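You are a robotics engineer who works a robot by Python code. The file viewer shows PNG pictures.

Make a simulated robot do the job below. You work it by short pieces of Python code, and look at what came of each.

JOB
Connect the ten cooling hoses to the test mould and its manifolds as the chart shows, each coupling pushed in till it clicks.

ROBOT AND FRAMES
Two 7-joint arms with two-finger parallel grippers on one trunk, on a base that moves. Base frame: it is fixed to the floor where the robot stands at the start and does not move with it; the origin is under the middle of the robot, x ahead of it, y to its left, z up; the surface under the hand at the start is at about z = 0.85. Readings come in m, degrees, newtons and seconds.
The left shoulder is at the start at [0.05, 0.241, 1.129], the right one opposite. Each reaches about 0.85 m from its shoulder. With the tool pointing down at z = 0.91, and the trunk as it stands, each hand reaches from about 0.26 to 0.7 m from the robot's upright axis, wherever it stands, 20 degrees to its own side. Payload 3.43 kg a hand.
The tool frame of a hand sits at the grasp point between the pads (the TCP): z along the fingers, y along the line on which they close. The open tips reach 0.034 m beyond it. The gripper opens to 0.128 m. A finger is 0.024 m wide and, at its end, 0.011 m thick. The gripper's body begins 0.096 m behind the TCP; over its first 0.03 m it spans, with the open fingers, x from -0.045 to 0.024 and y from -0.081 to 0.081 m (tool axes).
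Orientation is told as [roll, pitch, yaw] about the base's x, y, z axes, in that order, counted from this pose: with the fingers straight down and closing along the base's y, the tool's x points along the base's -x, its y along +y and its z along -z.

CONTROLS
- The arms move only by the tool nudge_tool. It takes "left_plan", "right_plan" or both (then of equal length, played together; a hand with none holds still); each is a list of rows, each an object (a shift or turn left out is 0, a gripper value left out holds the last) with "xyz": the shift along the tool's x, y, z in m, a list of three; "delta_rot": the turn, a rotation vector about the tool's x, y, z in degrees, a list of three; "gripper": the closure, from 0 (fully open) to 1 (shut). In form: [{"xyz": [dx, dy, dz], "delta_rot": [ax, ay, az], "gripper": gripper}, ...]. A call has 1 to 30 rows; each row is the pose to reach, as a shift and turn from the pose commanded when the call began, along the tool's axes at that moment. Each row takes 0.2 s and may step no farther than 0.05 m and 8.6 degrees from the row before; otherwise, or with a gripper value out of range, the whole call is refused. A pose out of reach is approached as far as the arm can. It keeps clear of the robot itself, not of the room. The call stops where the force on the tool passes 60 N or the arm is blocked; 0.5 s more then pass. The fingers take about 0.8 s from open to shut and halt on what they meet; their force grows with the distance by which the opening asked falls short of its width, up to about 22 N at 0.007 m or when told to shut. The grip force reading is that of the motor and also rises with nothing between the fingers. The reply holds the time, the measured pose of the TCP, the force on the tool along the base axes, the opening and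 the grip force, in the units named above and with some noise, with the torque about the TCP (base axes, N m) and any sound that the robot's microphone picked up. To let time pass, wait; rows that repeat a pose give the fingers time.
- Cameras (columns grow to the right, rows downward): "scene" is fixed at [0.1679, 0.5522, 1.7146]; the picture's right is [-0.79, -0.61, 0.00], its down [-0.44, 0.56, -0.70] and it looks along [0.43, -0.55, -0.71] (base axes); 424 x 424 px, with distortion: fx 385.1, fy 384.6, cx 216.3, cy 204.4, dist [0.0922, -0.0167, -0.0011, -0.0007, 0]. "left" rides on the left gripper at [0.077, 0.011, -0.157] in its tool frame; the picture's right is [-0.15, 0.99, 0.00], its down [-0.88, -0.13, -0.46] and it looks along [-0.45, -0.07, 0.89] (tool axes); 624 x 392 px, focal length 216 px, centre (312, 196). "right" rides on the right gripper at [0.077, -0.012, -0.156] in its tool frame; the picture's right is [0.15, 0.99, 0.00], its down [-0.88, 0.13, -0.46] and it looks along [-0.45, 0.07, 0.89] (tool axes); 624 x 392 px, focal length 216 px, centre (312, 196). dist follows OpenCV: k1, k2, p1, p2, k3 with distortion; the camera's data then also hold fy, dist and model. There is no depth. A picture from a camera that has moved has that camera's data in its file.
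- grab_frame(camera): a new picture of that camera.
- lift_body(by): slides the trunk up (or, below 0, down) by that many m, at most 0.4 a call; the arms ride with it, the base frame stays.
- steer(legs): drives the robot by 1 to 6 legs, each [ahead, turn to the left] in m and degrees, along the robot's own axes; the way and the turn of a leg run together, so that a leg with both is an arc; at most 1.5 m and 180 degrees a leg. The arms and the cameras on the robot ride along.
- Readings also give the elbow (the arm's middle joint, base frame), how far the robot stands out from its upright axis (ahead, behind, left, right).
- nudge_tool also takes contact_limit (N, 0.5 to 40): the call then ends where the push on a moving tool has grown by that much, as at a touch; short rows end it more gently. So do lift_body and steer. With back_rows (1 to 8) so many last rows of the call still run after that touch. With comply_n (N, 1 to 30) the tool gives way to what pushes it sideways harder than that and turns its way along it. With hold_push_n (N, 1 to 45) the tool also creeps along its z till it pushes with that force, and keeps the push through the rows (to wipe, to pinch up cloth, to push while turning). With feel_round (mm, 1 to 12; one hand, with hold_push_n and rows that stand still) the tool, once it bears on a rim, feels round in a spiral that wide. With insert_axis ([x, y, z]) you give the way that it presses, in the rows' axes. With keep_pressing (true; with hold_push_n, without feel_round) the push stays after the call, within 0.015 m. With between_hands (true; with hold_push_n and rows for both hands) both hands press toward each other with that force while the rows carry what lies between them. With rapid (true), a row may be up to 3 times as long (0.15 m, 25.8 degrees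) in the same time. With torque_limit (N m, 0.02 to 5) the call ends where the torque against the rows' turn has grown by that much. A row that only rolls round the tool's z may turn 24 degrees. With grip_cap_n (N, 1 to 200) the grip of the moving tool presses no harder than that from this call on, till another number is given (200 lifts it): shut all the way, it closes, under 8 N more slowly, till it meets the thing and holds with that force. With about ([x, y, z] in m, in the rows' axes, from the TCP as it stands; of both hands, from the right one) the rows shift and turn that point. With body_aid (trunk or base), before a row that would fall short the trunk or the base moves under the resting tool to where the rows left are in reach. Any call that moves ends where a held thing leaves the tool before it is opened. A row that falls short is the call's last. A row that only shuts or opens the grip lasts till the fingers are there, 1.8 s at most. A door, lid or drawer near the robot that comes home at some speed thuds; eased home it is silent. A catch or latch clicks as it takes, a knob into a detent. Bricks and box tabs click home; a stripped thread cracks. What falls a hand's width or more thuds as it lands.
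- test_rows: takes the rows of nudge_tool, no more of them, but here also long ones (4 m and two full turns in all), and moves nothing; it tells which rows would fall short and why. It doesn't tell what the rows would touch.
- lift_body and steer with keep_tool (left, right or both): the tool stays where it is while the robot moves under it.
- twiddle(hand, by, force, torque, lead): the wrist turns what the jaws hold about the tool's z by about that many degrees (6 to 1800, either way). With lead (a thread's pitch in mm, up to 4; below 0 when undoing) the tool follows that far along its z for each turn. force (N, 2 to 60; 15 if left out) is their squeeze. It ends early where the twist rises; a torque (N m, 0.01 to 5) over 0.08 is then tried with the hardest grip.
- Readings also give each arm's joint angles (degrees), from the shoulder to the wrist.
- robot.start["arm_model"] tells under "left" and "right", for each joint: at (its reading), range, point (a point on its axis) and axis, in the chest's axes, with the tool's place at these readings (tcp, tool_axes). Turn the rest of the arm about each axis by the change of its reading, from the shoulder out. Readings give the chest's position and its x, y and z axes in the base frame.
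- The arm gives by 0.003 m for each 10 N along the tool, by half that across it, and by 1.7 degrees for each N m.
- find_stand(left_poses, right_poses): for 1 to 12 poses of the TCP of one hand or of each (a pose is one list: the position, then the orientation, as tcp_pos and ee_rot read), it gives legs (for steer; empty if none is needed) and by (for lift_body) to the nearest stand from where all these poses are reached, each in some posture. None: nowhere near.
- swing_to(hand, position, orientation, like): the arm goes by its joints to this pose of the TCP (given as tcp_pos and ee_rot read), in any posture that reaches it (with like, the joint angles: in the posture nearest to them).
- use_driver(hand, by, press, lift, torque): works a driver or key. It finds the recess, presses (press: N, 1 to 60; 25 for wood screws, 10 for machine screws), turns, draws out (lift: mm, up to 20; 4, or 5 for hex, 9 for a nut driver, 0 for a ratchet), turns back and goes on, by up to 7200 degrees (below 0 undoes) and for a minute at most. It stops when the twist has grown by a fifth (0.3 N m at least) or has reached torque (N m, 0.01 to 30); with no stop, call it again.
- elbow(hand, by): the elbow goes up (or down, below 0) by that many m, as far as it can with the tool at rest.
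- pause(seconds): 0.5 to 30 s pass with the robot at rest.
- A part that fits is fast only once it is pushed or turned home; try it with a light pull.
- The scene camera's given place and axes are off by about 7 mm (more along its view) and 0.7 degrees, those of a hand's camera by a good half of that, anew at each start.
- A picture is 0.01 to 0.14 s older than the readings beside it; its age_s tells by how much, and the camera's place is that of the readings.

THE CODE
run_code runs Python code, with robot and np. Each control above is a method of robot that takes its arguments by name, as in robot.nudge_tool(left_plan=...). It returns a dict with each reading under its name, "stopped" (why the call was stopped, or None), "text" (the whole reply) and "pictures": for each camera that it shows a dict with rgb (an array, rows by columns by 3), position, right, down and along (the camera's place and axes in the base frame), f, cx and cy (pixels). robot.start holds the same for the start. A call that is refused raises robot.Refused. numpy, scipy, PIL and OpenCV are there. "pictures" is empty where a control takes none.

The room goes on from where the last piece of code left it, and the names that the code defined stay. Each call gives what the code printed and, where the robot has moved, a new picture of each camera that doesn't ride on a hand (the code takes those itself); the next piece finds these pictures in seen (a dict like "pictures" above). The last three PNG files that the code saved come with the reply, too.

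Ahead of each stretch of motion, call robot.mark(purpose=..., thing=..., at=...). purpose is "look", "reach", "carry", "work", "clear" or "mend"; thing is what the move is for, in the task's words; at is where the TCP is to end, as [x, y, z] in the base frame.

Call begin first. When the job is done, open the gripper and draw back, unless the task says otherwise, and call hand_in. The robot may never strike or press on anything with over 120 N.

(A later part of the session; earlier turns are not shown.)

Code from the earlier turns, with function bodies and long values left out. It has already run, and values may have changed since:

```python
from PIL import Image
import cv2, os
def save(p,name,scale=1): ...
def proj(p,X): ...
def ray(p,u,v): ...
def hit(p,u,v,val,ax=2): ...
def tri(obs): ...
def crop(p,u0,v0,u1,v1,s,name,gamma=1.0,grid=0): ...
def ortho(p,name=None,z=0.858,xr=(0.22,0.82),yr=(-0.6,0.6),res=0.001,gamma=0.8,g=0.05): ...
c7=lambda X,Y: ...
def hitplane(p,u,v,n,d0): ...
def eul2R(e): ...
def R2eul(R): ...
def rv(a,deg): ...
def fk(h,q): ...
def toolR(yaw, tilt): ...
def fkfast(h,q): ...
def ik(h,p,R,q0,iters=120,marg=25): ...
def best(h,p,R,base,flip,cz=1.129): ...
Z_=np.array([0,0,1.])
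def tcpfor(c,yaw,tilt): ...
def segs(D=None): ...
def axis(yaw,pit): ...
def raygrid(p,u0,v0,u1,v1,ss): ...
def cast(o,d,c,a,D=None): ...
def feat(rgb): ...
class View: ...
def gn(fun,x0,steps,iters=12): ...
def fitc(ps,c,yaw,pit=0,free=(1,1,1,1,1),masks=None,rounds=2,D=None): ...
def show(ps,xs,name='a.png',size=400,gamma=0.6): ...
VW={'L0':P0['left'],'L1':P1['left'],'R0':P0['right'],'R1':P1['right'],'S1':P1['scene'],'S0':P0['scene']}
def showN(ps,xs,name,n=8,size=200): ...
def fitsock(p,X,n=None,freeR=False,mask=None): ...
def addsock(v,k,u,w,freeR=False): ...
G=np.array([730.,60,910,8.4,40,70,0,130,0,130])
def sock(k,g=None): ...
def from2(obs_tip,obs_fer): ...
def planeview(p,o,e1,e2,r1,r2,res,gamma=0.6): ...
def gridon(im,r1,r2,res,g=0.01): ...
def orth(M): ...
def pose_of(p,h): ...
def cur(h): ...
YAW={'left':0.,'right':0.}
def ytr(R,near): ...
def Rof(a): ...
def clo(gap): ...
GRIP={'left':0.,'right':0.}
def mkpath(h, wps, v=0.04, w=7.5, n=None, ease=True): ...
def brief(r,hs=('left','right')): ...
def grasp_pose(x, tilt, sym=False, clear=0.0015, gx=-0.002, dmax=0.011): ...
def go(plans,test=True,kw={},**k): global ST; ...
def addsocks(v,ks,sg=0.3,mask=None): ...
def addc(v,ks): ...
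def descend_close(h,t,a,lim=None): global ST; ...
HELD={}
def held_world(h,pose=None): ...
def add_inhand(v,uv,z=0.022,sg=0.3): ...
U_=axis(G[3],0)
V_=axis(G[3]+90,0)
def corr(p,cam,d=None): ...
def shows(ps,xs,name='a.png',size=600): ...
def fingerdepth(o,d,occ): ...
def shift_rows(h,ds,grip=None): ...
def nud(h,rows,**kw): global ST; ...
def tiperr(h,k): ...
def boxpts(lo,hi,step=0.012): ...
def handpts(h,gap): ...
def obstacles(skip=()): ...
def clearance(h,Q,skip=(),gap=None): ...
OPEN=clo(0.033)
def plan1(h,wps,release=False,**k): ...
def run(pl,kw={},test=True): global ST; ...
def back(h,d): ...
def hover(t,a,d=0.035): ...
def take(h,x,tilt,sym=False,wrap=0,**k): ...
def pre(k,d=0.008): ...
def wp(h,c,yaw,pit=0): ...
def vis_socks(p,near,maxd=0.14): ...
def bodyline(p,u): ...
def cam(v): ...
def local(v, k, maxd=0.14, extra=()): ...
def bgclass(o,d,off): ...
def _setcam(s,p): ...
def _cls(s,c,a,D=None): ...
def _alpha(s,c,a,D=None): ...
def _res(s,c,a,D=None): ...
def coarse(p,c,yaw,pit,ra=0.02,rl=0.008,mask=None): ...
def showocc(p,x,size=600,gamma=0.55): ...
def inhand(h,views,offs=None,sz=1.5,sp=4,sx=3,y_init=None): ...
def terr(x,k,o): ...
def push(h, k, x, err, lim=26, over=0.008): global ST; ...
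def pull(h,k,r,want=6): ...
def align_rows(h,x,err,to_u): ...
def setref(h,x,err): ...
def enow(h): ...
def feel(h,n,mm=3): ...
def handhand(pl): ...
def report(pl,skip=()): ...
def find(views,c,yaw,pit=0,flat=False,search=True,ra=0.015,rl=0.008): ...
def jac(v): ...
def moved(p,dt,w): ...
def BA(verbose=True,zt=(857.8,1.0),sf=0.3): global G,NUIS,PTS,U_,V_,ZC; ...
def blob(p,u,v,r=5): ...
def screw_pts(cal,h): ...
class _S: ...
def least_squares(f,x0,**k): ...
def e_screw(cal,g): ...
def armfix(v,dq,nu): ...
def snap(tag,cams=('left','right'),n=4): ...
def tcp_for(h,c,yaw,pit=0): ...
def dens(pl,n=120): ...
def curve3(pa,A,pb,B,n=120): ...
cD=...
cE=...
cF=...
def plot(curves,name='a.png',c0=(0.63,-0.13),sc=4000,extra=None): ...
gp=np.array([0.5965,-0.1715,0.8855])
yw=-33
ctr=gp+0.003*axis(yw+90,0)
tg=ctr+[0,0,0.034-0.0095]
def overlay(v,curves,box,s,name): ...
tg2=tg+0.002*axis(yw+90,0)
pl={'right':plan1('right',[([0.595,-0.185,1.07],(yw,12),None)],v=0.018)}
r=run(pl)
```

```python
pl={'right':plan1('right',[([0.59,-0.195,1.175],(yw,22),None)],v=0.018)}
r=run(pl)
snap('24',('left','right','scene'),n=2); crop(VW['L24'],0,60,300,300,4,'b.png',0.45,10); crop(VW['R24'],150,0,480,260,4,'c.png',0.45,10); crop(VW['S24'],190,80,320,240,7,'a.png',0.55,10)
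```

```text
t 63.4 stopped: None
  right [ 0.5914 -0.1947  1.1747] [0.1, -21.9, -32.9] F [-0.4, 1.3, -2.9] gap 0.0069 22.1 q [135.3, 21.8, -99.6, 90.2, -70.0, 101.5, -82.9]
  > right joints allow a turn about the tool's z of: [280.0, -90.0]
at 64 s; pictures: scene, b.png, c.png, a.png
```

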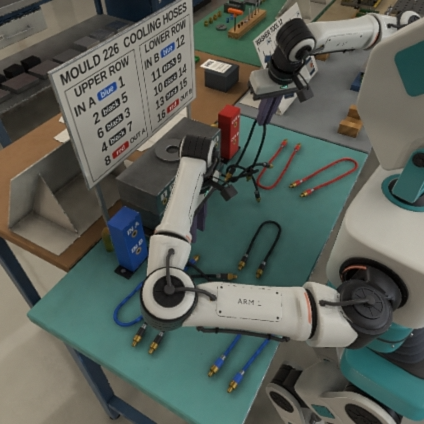

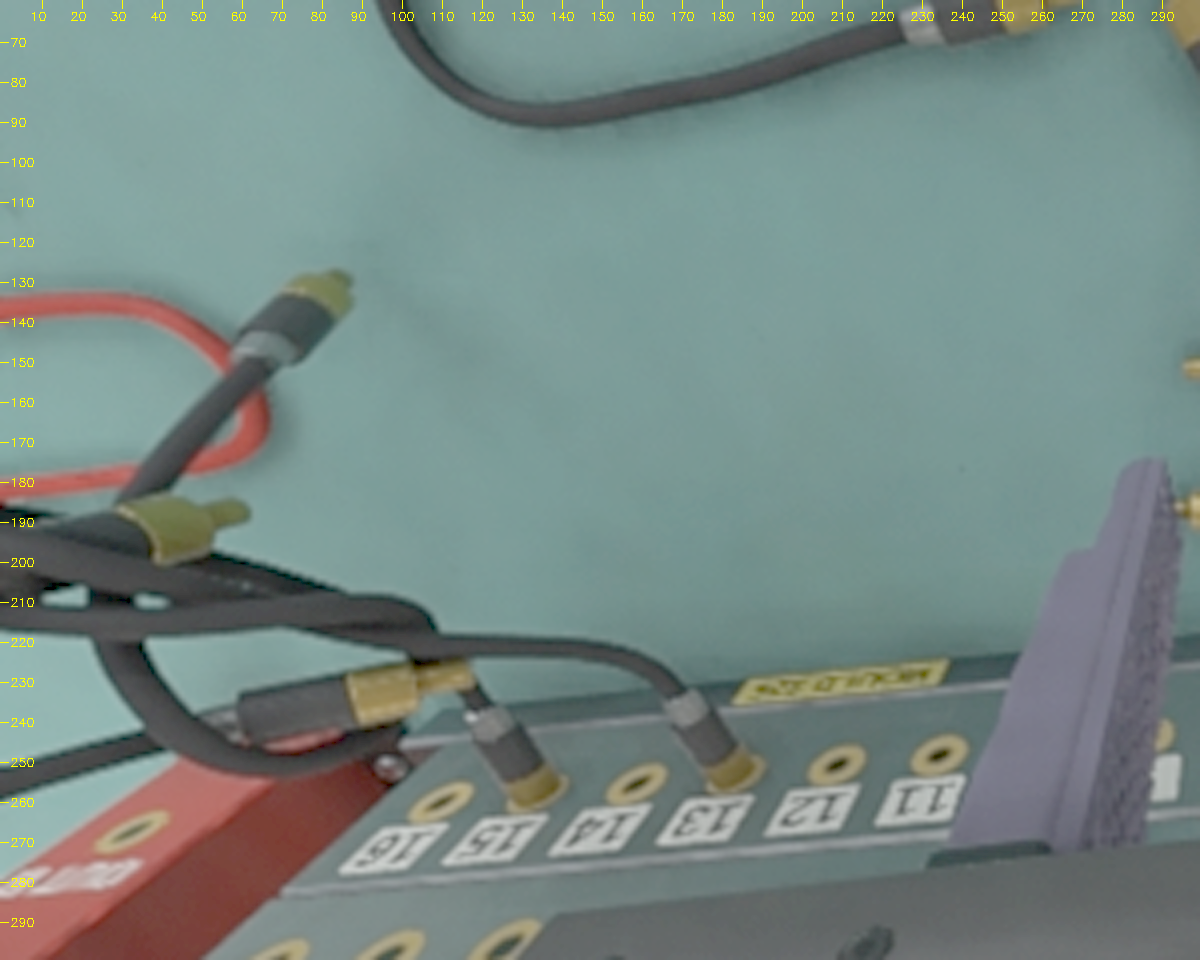

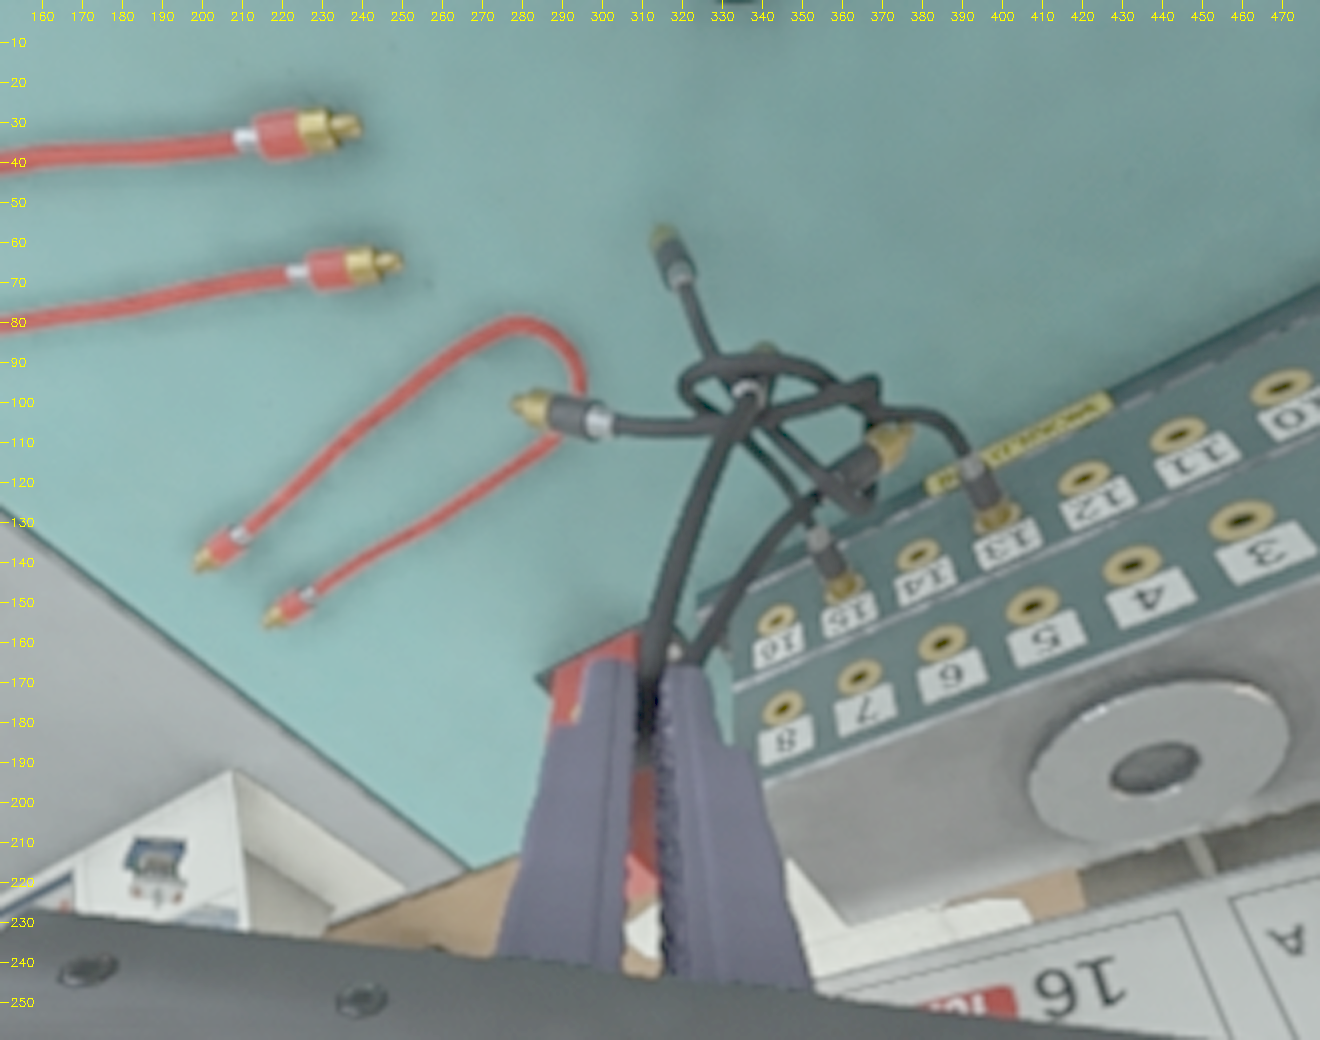

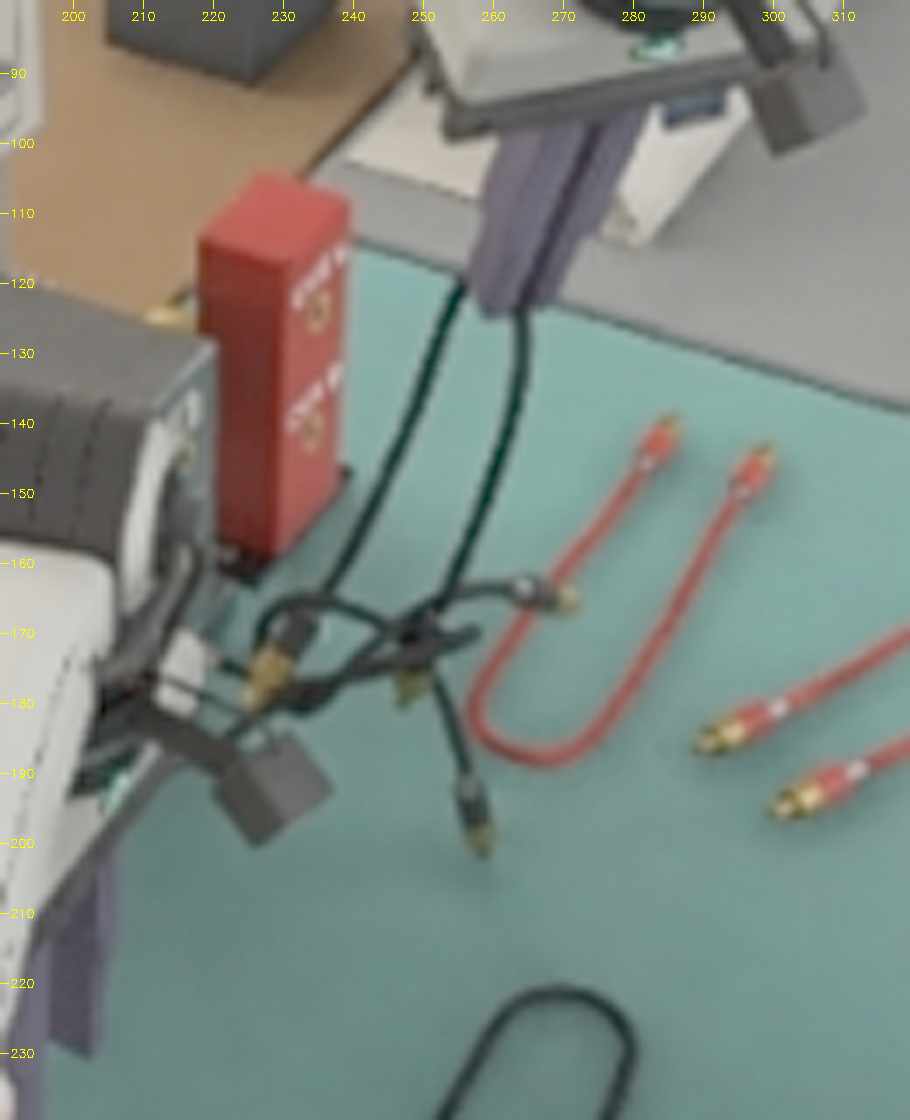

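```python
pl={'right':plan1('right',[([0.585,-0.20,1.25],(yw,30),None)],v=0.018)}
r=run(pl)
snap('25',('left','right','scene'),n=2); crop(VW['L25'],0,60,300,300,4,'b.png',0.45,10); crop(VW['R25'],150,0,480,260,4,'c.png',0.45,10); crop(VW['S25'],190,60,330,240,6,'a.png',0.55,10)
```

```text
t 66.7 stopped: None
  right [ 0.5845 -0.2004  1.2494] [0.0, -30.0, -32.8] F [0.7, 0.7, -0.4] gap 0.0069 21.9 q [144.6, 18.3, -100.8, 84.4, -70.1, 105.7, -87.9]
  > right joints allow a turn about the tool's z of: [270.0, -80.0]
  > heard: thud
at 67 s; pictures: scene, b.png, c.png, a.png
```

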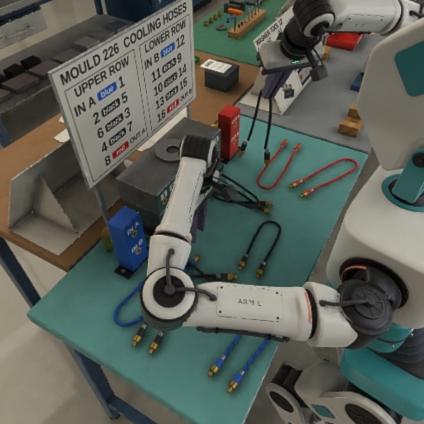

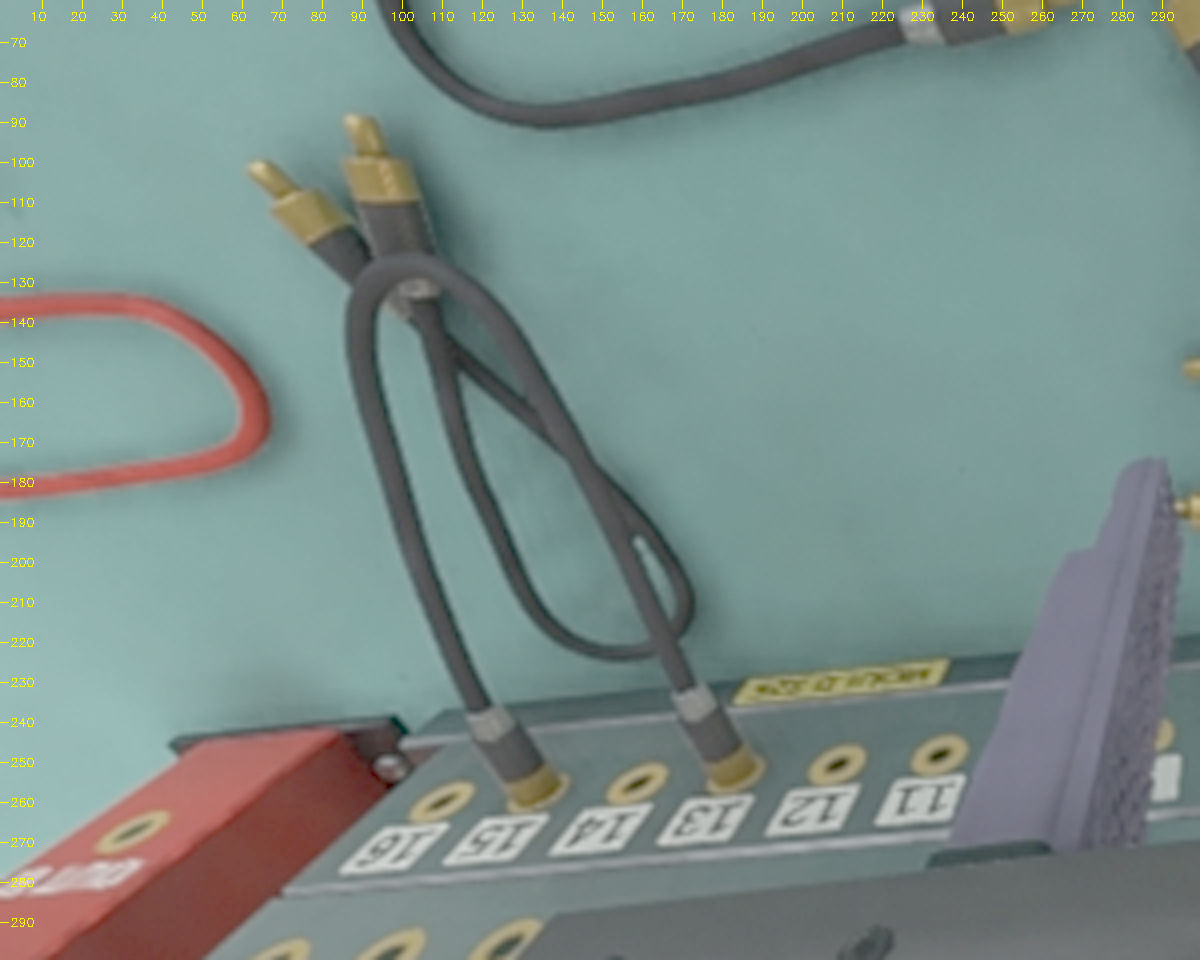

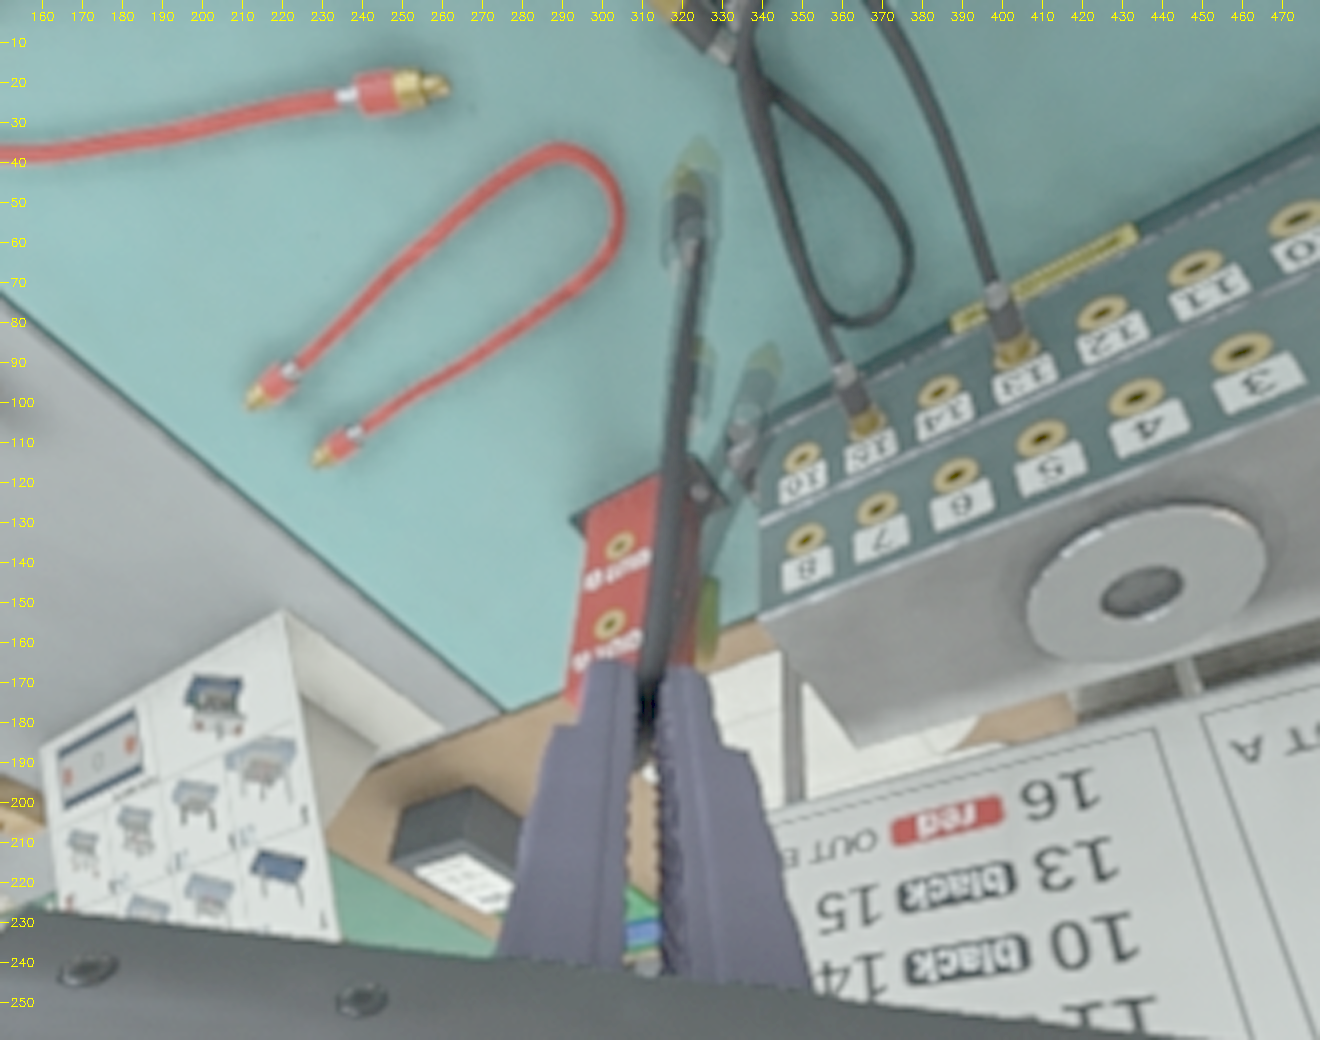

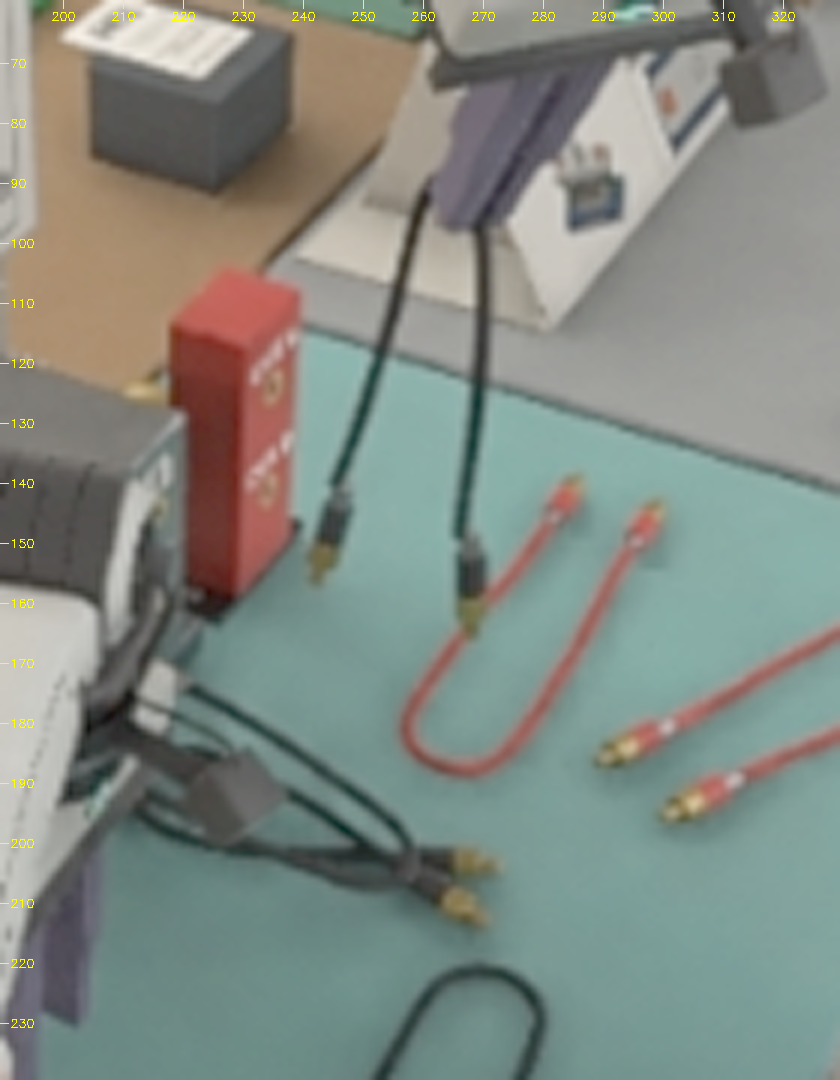

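```python
def gpw(c,a): return (np.array(c)-0.027*Rof((list(a)+[0])[:3])[:,2],a,None)
pl={'right':plan1('right',[gpw([0.645,-0.07,1.19],(-62,12,18)),gpw([0.665,-0.015,1.085],(-80,0,20)),gpw([0.625,-0.018,1.04],(-82,0,20)),gpw([0.55,-0.028,0.975],(-82,0,17)),gpw([0.475,-0.04,0.895],(-82,0,14))],v=0.03,w=6),
    'left':plan1('left',[([0.575,0.235,1.02],(10,3),None)])}
report(pl)
robot.mark(purpose="carry",thing="freed black hose, laid before ports 10 and 14",at=[float(q) for q in pl['right'][1][-1][:3]])
print(robot.test_rows(right_plan=pl['right'][0])['text'])
```

```text
right 21 ['finger-mould 62mm@11', 'finger-c13 132mm@14', 'body-mould 153mm@14', 'finger-in 172mm@11', 'finger-plate 177mm@14']
left 5 ['finger-in 105mm@4', 'body-mould 111mm@1', 'body-in 113mm@4', 'finger-mould 116mm@0', 'finger-plate 150mm@0']
hands 70mm@13
right hand would fall short: row 12, 13, 14, 15, 16, 17, 18, 19, 20, 21 (row 12: the arm would meet the other arm; short by 0.019 m and 1.0 degrees; another posture of the arm reaches the last pose; with body_aid the robot looks for a place from which the rows are in reach)
at 70 s; pictures: scene
```

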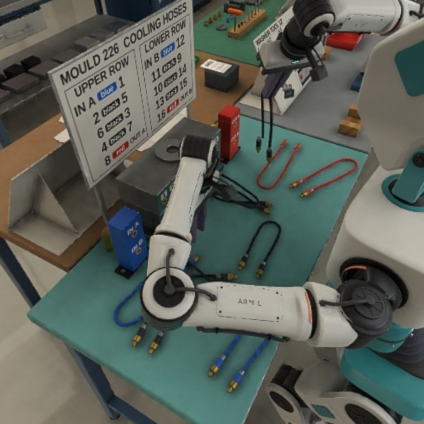

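```python
r=run(pl)
snap('26',('left','right','scene')); save(VW['R26'],'b.png',2); save(VW['L26'],'c.png',2)
```

```text
t 76.9 stopped: None
  right [ 0.4673 -0.0407  0.9216] [14.0, 0.0, -82.3] F [-0.4, -0.1, -0.2] gap 0.007 22.4 q [127.8, -0.1, -114.7, 116.4, -77.4, 56.7, 10.4]
  left [0.5771 0.2363 1.0196] [0.1, -3.2, 9.7] F [-0.2, -0.1, 1.0] gap 0.0327 0.0 q [100.8, 59.9, -80.6, 103.5, -82.8, 105.1, -125.8]
  > left joints allow a turn about the tool's z of: [40.0, -300.0]
  > right joints allow a turn about the tool's z of: [180.0, -180.0]
at 77 s; pictures: scene, b.png, c.png
```

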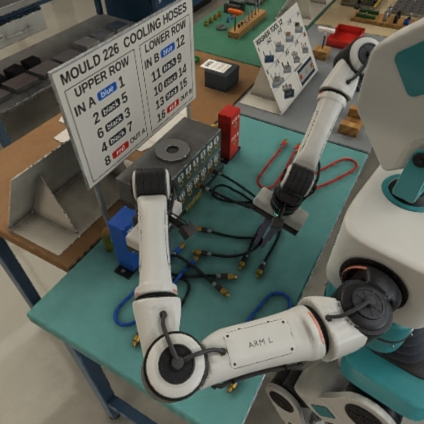

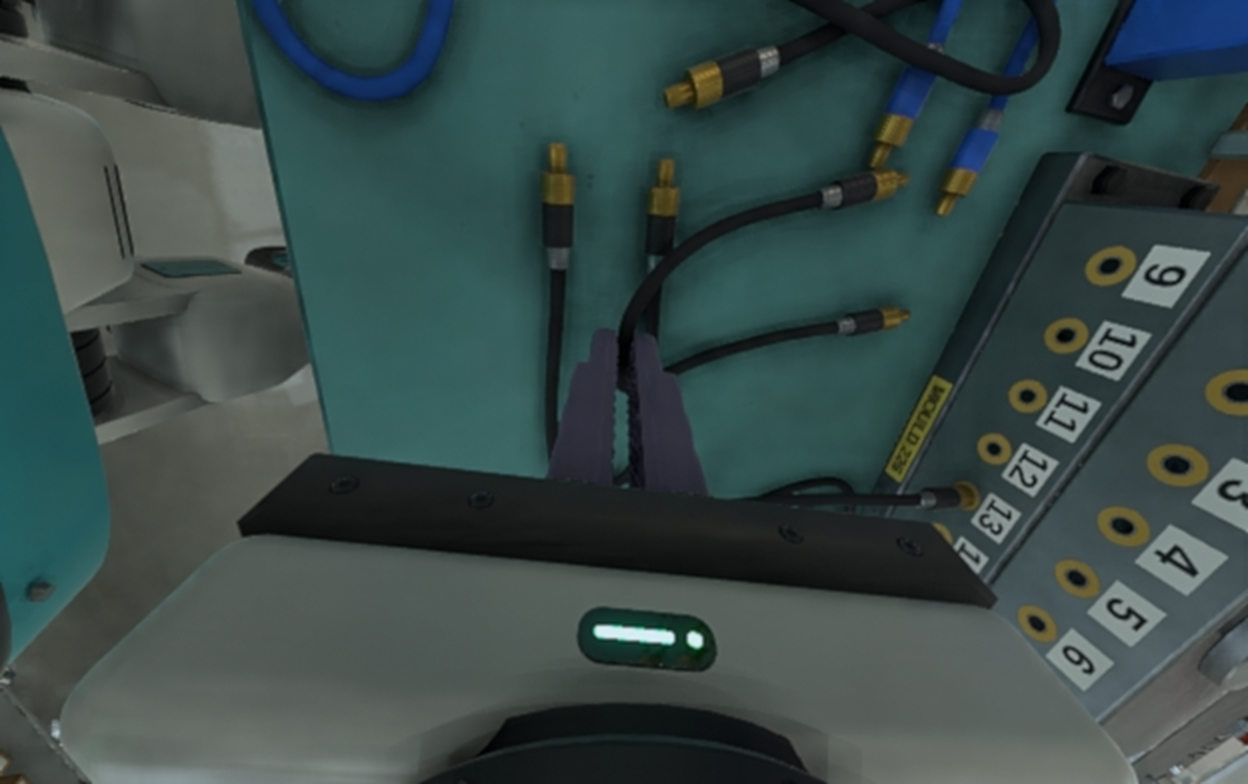

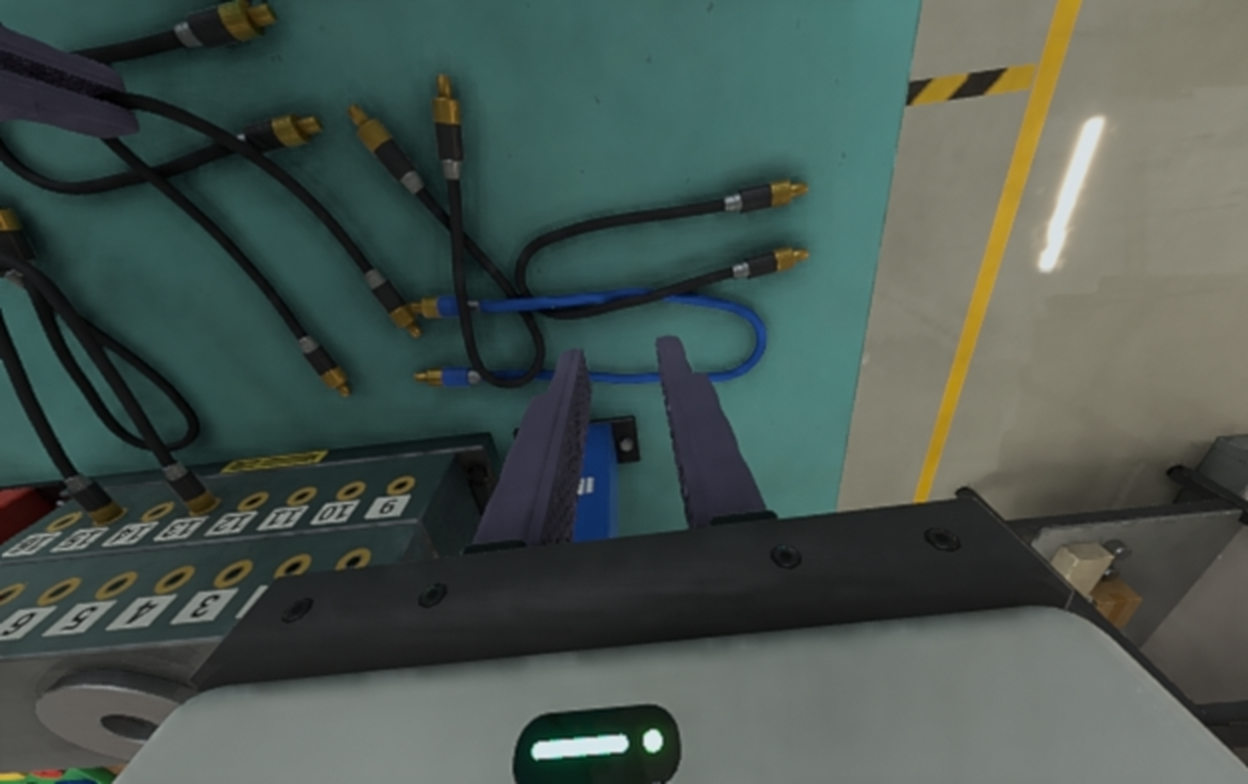

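```python
def guess(v,tip,fer,z=0.858):
    p=cam(v); a=hit(p,*tip,z); b=hit(p,*fer,z); d=(a-b)/np.linalg.norm(a-b); return b+0.015*d,np.degrees(np.arctan2(d[1],d[0]))
c,y=guess('L26',(173,196),(153.5,172)); xD2,ps=find(['L26','R26'],c,y,0,search=False)
c,y=guess('L26',(208,166),(187,139)); xD1,_=find(['L26','R26'],c,y,0,search=False)
shows(ps+ps,[xD2,xD2,xD1,xD1],size=380)
t,R=cur('right'); a=tuple(ytr(R,YAW['right']))
dn=[float(q) for q in R.T@np.array([0.004,0,-0.014])]
rows0=[dict(xyz=dn),dict(xyz=dn,gripper=OPEN)]; GRIP['right']=OPEN
tt,aa,gz=grasp_pose(xD2,14,gx=-0.001,clear=0.0007); print(tt,aa,gz)
rows,Q=mkpath('right',[(t+[0.005,0,0.045],(a[0]+3,0,12),None),([0.55,-0.025,0.985],(-35,7,6),None),(hover(tt,aa,0.04),aa,None)])
pl={'right':(rows0+rows,Q)}; report(pl)
robot.mark(purpose="reach",thing="coupling of the black hose for port 14",at=[float(q) for q in tt])
r=run(pl)
snap('27',('left','right','scene')); save(VW['R27'],'b.png',2); save(VW['L27'],'c.png',2)
```

```text
found [ 0.6389 -0.0005  0.8602 18.7863 -2.2723] 0.0051
found [ 0.5863  0.0654  0.8605 25.7176 -3.1235] 0.0058
[ 0.6318 -0.0029  0.886 ] (np.float64(18.786251195648738), 14) 0.02679999999999998
right 18 ['body-mould 72mm@15', 'finger-c13 76mm@15', 'finger-mould 83mm@15', 'finger-plate 83mm@15', 'body-c13 109mm@15']
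hands 91mm@17
t 81.2 stopped: None
  right [ 0.6229 -0.0063  0.9243] [0.0, -13.9, 19.0] F [0.9, 0.6, 0.8] gap 0.033 0.2 q [107.7, 0.9, -107.4, 81.8, -81.8, 69.1, -119.5]
  > right joints allow a turn about the tool's z of: [300.0, -50.0]
at 81 s; pictures: scene, a.png, b.png, c.png
```

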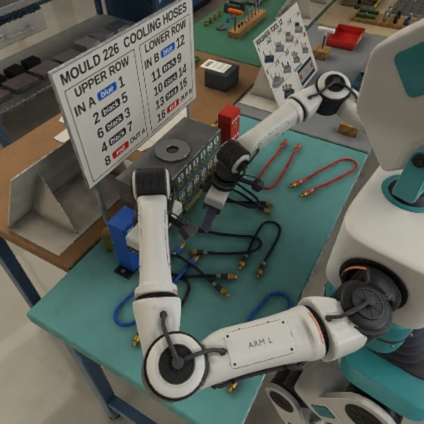

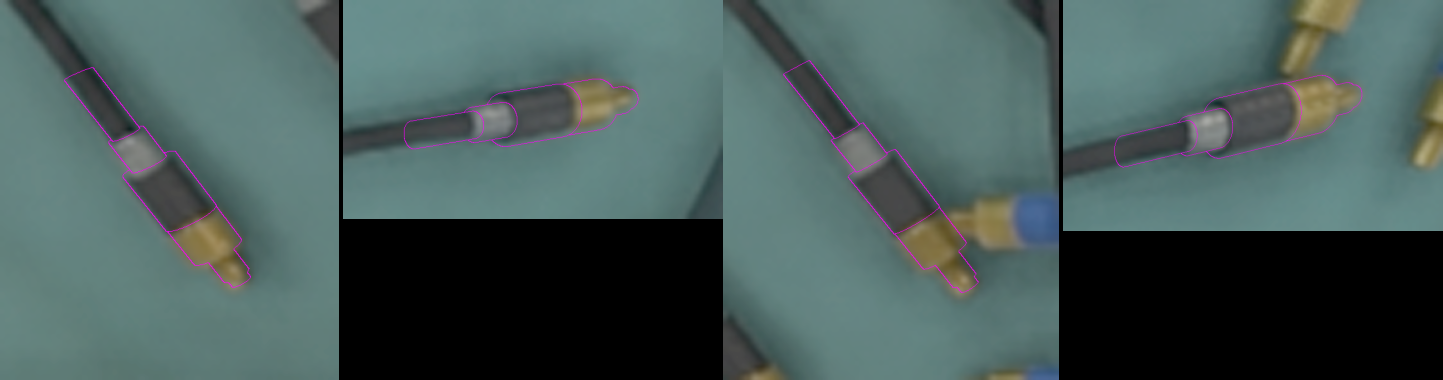

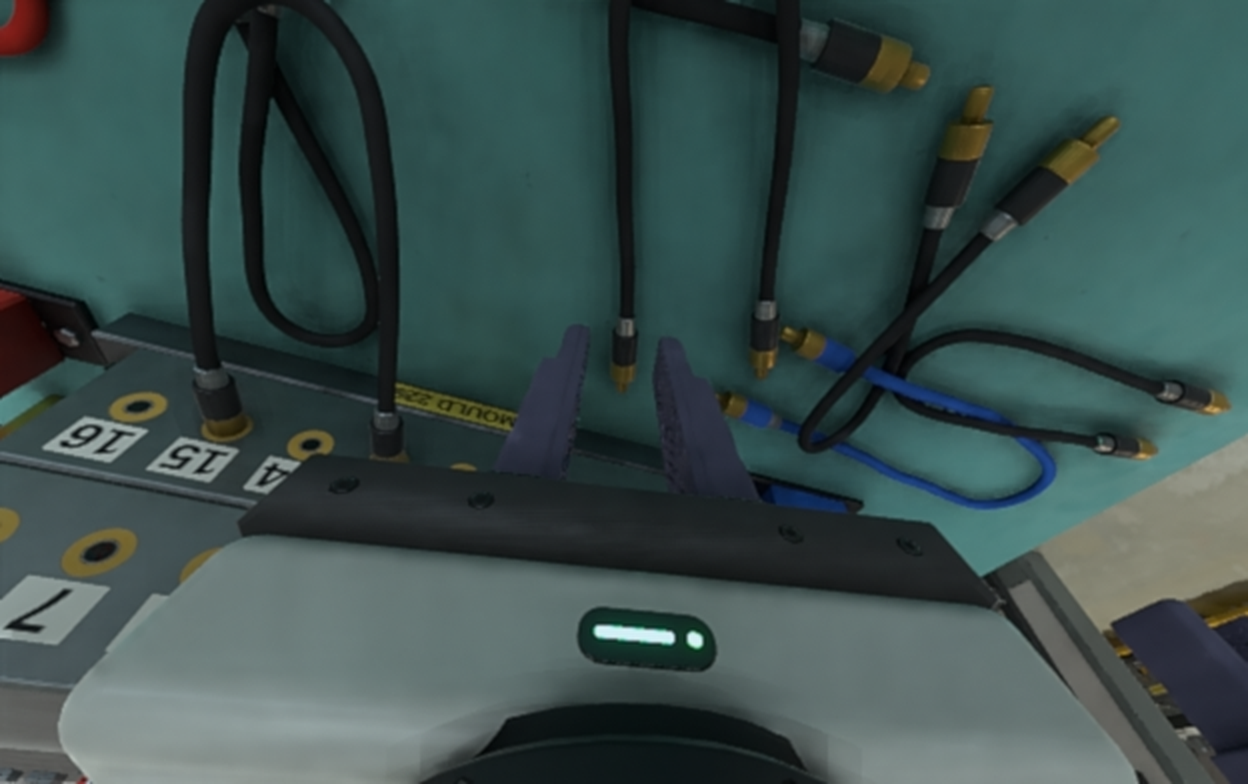

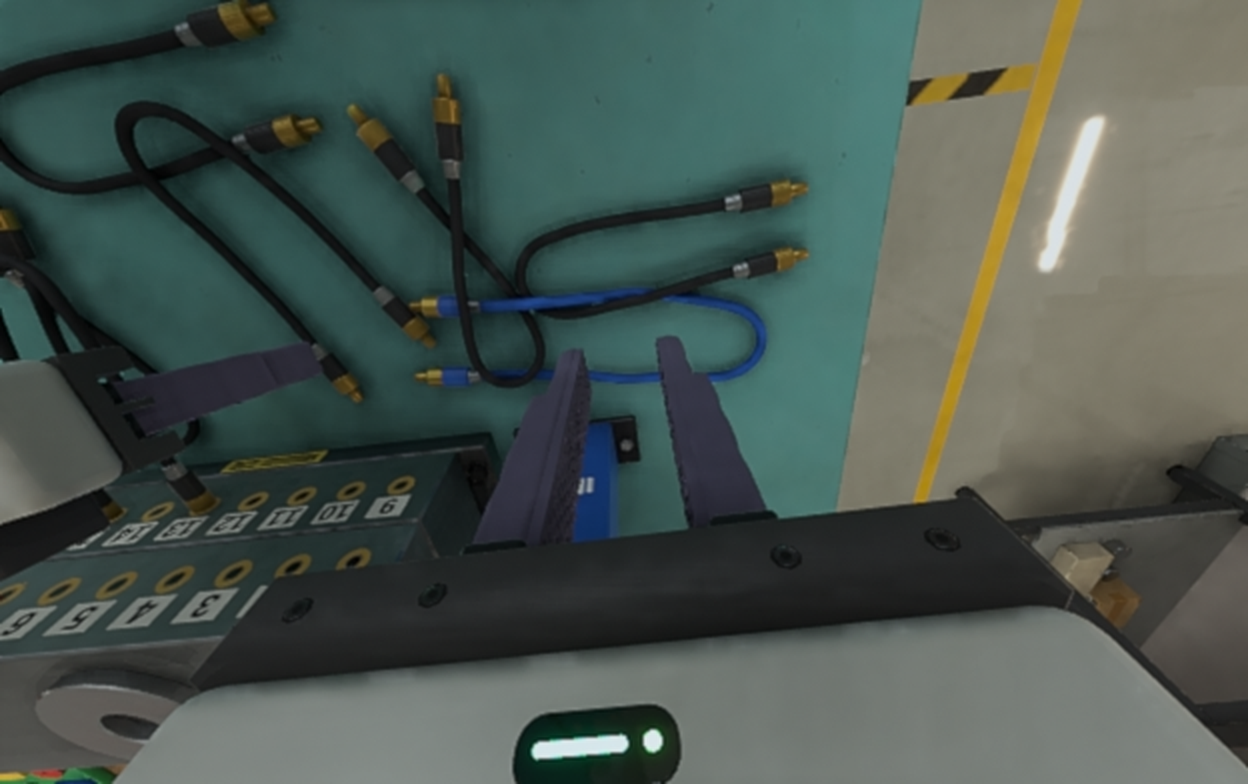

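```python
x,ps=find(['R27','L27'],xD2[:3]+[0.006,0.004,0],19,0)
def grip_check(h,tag,r):
    assert 0.0135<r[h+'_finger_gap']<0.0165, 'bad grip'
    v=h[0].upper()+tag; snap(tag,(h,)); y,xx,ps=inhand(h,[v],sz=1.2,sp=2); HELD[h]=(np.array([y[0],0,y[2]]),y[3],HELD[h][2]); return showocc(ps[0],xx,500)
r=take('right',x,14,clear=0.0007); im0=grip_check('right','28',r)
c=held_world('right')[:3]
pl={'right':plan1('right',[wp('right',c+[0.004,-0.012,0.05],16),wp('right',pre(13,0.025)+[0,0,0.036],10),wp('right',pre(14,0.012)+[0,0,0.025],G[3]),wp('right',pre(14,0.006),G[3])],v=0.028,w=6)}; report(pl)
robot.mark(purpose="carry",thing="black hose coupling to port 14",at=[float(q) for q in pl['right'][1][-1][:3]])
r=run(pl)
def measure(h,k,tag,other=False,im0=None,maxd=0.17,**kw):
    snap(tag); v=h[0].upper()+tag; vo=('R' if h=='left' else 'L')+tag
    o=local(v,k,maxd); y,x,ps=inhand(h,[v],[o],**{**dict(sz=1.0,sp=3),**kw}); err=terr(x,k,o); print('own view',x,err.round(1))
    ims=[showocc(ps[0],x,500)]
    if other:
        y,x,ps=inhand(h,[v,vo],[o,local(vo,k,maxd)],**{**dict(sz=1.0,sp=3),**kw}); err=terr(x,k,o); print('two views',x,err.round(1)); ims=[showocc(p,x,500) for p in ps]
    Image.fromarray(np.hstack(([im0] if im0 is not None else [])+ims)).save('a.png'); setref(h,x,err); return x,err
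x,err=measure('right',14,'29',True,im0); save(VW['L29'],'b.png',2); save(VW['R29'],'c.png',2)
```

```text
found [ 0.648   0.0037  0.8579 24.4853 -0.5852] 0.0046
t 82.9 stopped: None
  right [0.6408 0.0007 0.8865] [-0.4, -14.4, 24.3] F [-0.6, -0.7, 0.4] gap 0.0151 22.5 q [102.6, -0.8, -109.4, 77.4, -84.9, 65.5, -126.5]
  > right joints allow a turn about the tool's z of: [310.0, -40.0]
in tool [-0.0012 -0.0007  0.0299] [-0.9659  0.0015  0.259 ]
(array([-0.0012,  0.    ,  0.0299]), np.float64(15.012699124596566), False)
in hand [-1.5 -0.3 29.5] [15.3 -0.1] was [-1.2  0.  29.9] 15.0 0.0061
right 10 ['finger-c15 14mm@8', 'finger-c13 14mm@9', 'finger-mould 29mm@9', 'body-mould 33mm@9', 'finger-plate 44mm@9']
hands 95mm@1
t 85.3 stopped: None
  right [ 0.7007 -0.1387  0.9427] [0.0, -15.1, 8.3] F [-0.4, 0.4, -0.1] gap 0.0151 21.8 q [108.0, 17.0, -109.2, 80.6, -82.8, 70.6, -126.0]
  > right joints allow a turn about the tool's z of: [310.0, -40.0]
R29 [(10, np.float64(-0.3), np.float64(0.5)), (11, np.float64(-0.2), np.float64(0.4)), (12, np.float64(0.1), np.float64(0.3)), (16, np.float64(0.2), np.float64(0.0))]
in hand [-2.1 -0.2 30.3] [15.9  0.7] was [-1.5  0.  29.5] 15.3 0.006
own view [ 0.7113 -0.1353  0.9134  9.0523 -0.7241] [-3.6  0.9 -2.2]
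L29 [(4, np.float64(0.7), np.float64(1.4)), (5, np.float64(0.8), np.float64(1.5)), (6, np.float64(0.9), np.float64(2.0)), (10, np.float64(-0.1), np.float64(1.1)), (11, np.float64(-0.1), np.float64(1.2)), (12, np.float64(0.1), np.float64(1.3)), (14, np.float64(0.0), np.float64(1.7))]
in hand [-0.9 -0.5 28.2] [14.3  0.5] was [-1.5  0.  29.5] 15.3 0.0066
two views [ 0.7096 -0.1358  0.9151  8.8506  0.8646] [-5.3  0.6  0.4]
at 85 s; pictures: scene, a.png, b.png, c.png
```

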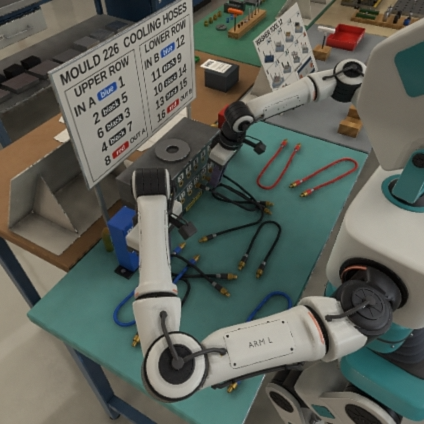

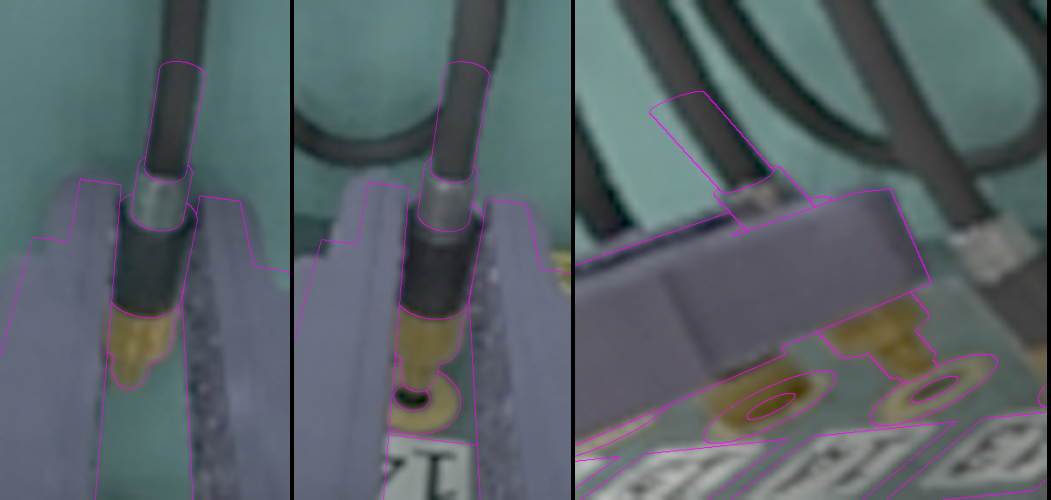

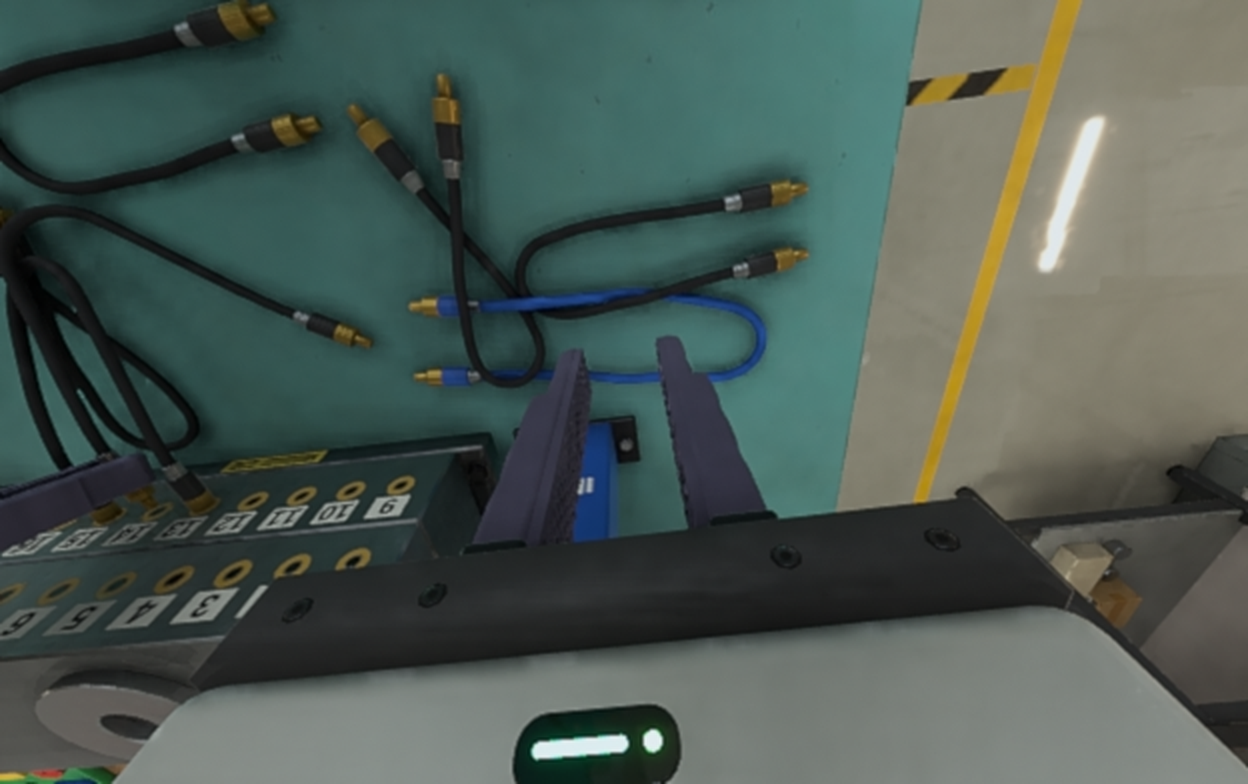

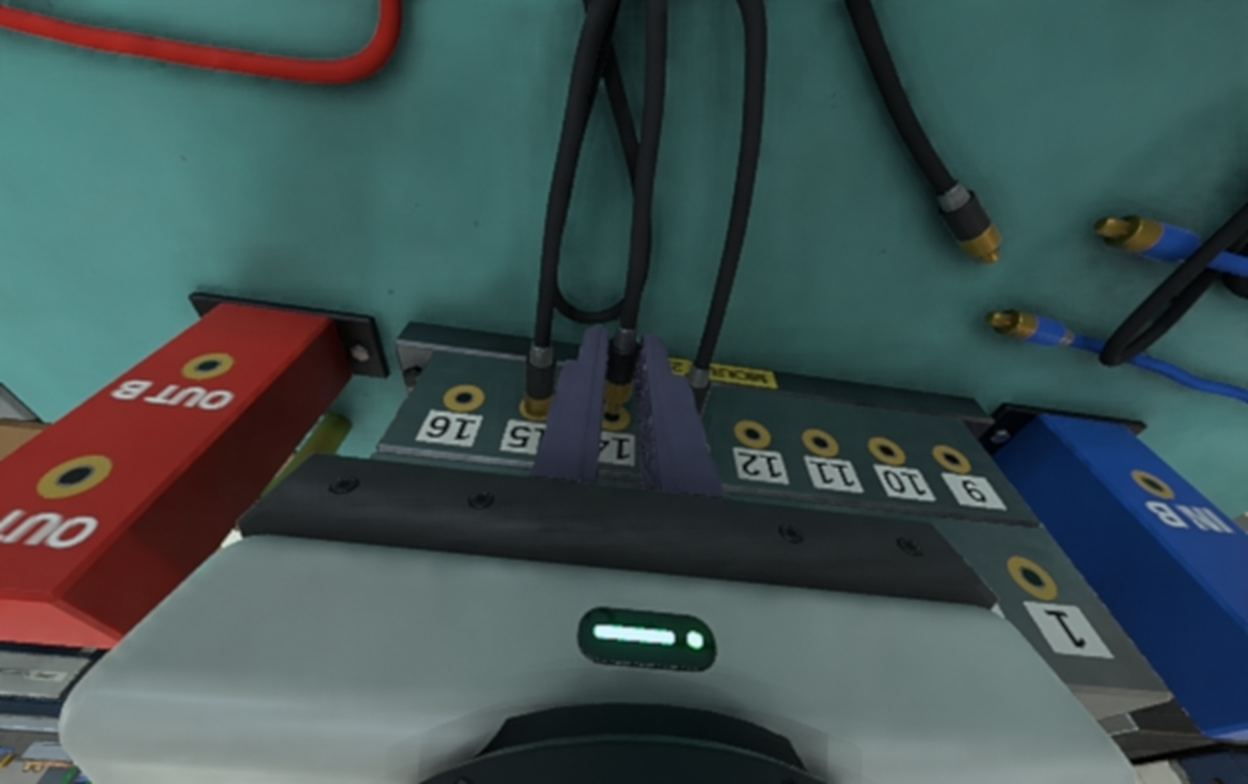

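```python
def enter(h,k,x,err,lim=5):
    setref(h,x,err); t=cur(h)[0]
    robot.mark(purpose="work",thing="push the coupling into port %s till it clicks"%k,at=[float(q) for q in t+(12-err[0])*1e-3*U_])
    e=enow(h)
    if max(abs(e[1]),abs(e[2]))>0.9 or max(abs(e[3]),abs(e[4]))>1.5:
        nud(h,align_rows(h,x,err,-2.2)); e=enow(h); print('aligned',e)
    cor=-(e[1]*V_+e[2]*Z_)*1e-3; d=(5.5-e[0])*1e-3
    r=nud(h,shift_rows(h,[cor+d*0.2*U_,cor+d*0.6*U_,cor+d*U_]),contact_limit=lim); e=enow(h); print('entered',e)
    return r,e
def home(h,k,r,e):
    f=np.array(r[h+'_ft_force']); d=(12-e[0])*1e-3+0.0085
    r=nud(h,shift_rows(h,[s*d*U_+s*0.0012*Z_ for s in (0.25,0.5,0.75,1.0)]),contact_limit=21); print('pressed',enow(h))
    if 'snap' in r['text']: ok=pull(h,k,r); print(enow(h)); return ok
    print('NO SNAP'); return False
def insert(h,k,x,err):
    r,e=enter(h,k,x,err)
    if e[0]<2.5: print('NOT IN'); return False
    return home(h,k,r,e)
x[3]=8.6; x[4]=0.3
ok=insert('right',14,x,np.array([-4.8,0.7,-0.5]))
snap('30',('left','right','scene')); save(VW['L30'],'b.png',2); crop(VW['R30'],230,120,400,250,6,'c.png',0.55,10)
```

```text
t 86.2 stopped: None
  right [ 0.7104 -0.1358  0.943 ] [0.0, -14.7, 8.2] F [-2.9, 0.0, -0.6] gap 0.0151 21.9 q [107.3, 15.9, -108.8, 77.5, -82.1, 71.1, -128.2]
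  > right joints allow a turn about the tool's z of: [310.0, -40.0]
entered [ 2.9 -0.4  0.2  0.3 -0.1]
t 87.5 stopped: None
  right [ 0.719  -0.1356  0.9434] [0.1, -13.6, 8.4] F [-18.2, -4.8, 1.0] gap 0.0151 22.0 q [106.6, 13.5, -109.3, 72.0, -79.9, 71.9, -131.7]
  > right joints allow a turn about the tool's z of: [310.0, -40.0]
  > heard: snap
pressed [12.5  1.  -0.6  0.3 -1.2]
t 88.2 stopped: None
  right [ 0.7195 -0.1348  0.9415] [0.1, -15.1, 8.3] F [4.4, 0.8, -2.9] gap 0.0151 21.7 q [107.3, 15.0, -109.5, 75.5, -81.6, 70.3, -129.2]
  > right joints allow a turn about the tool's z of: [310.0, -40.0]
pull 4.5 N moved -0.6 mm HOLDS
[12.5 -0.9 -0.5  0.3  0.3]
at 88 s; pictures: scene, b.png, c.png
```

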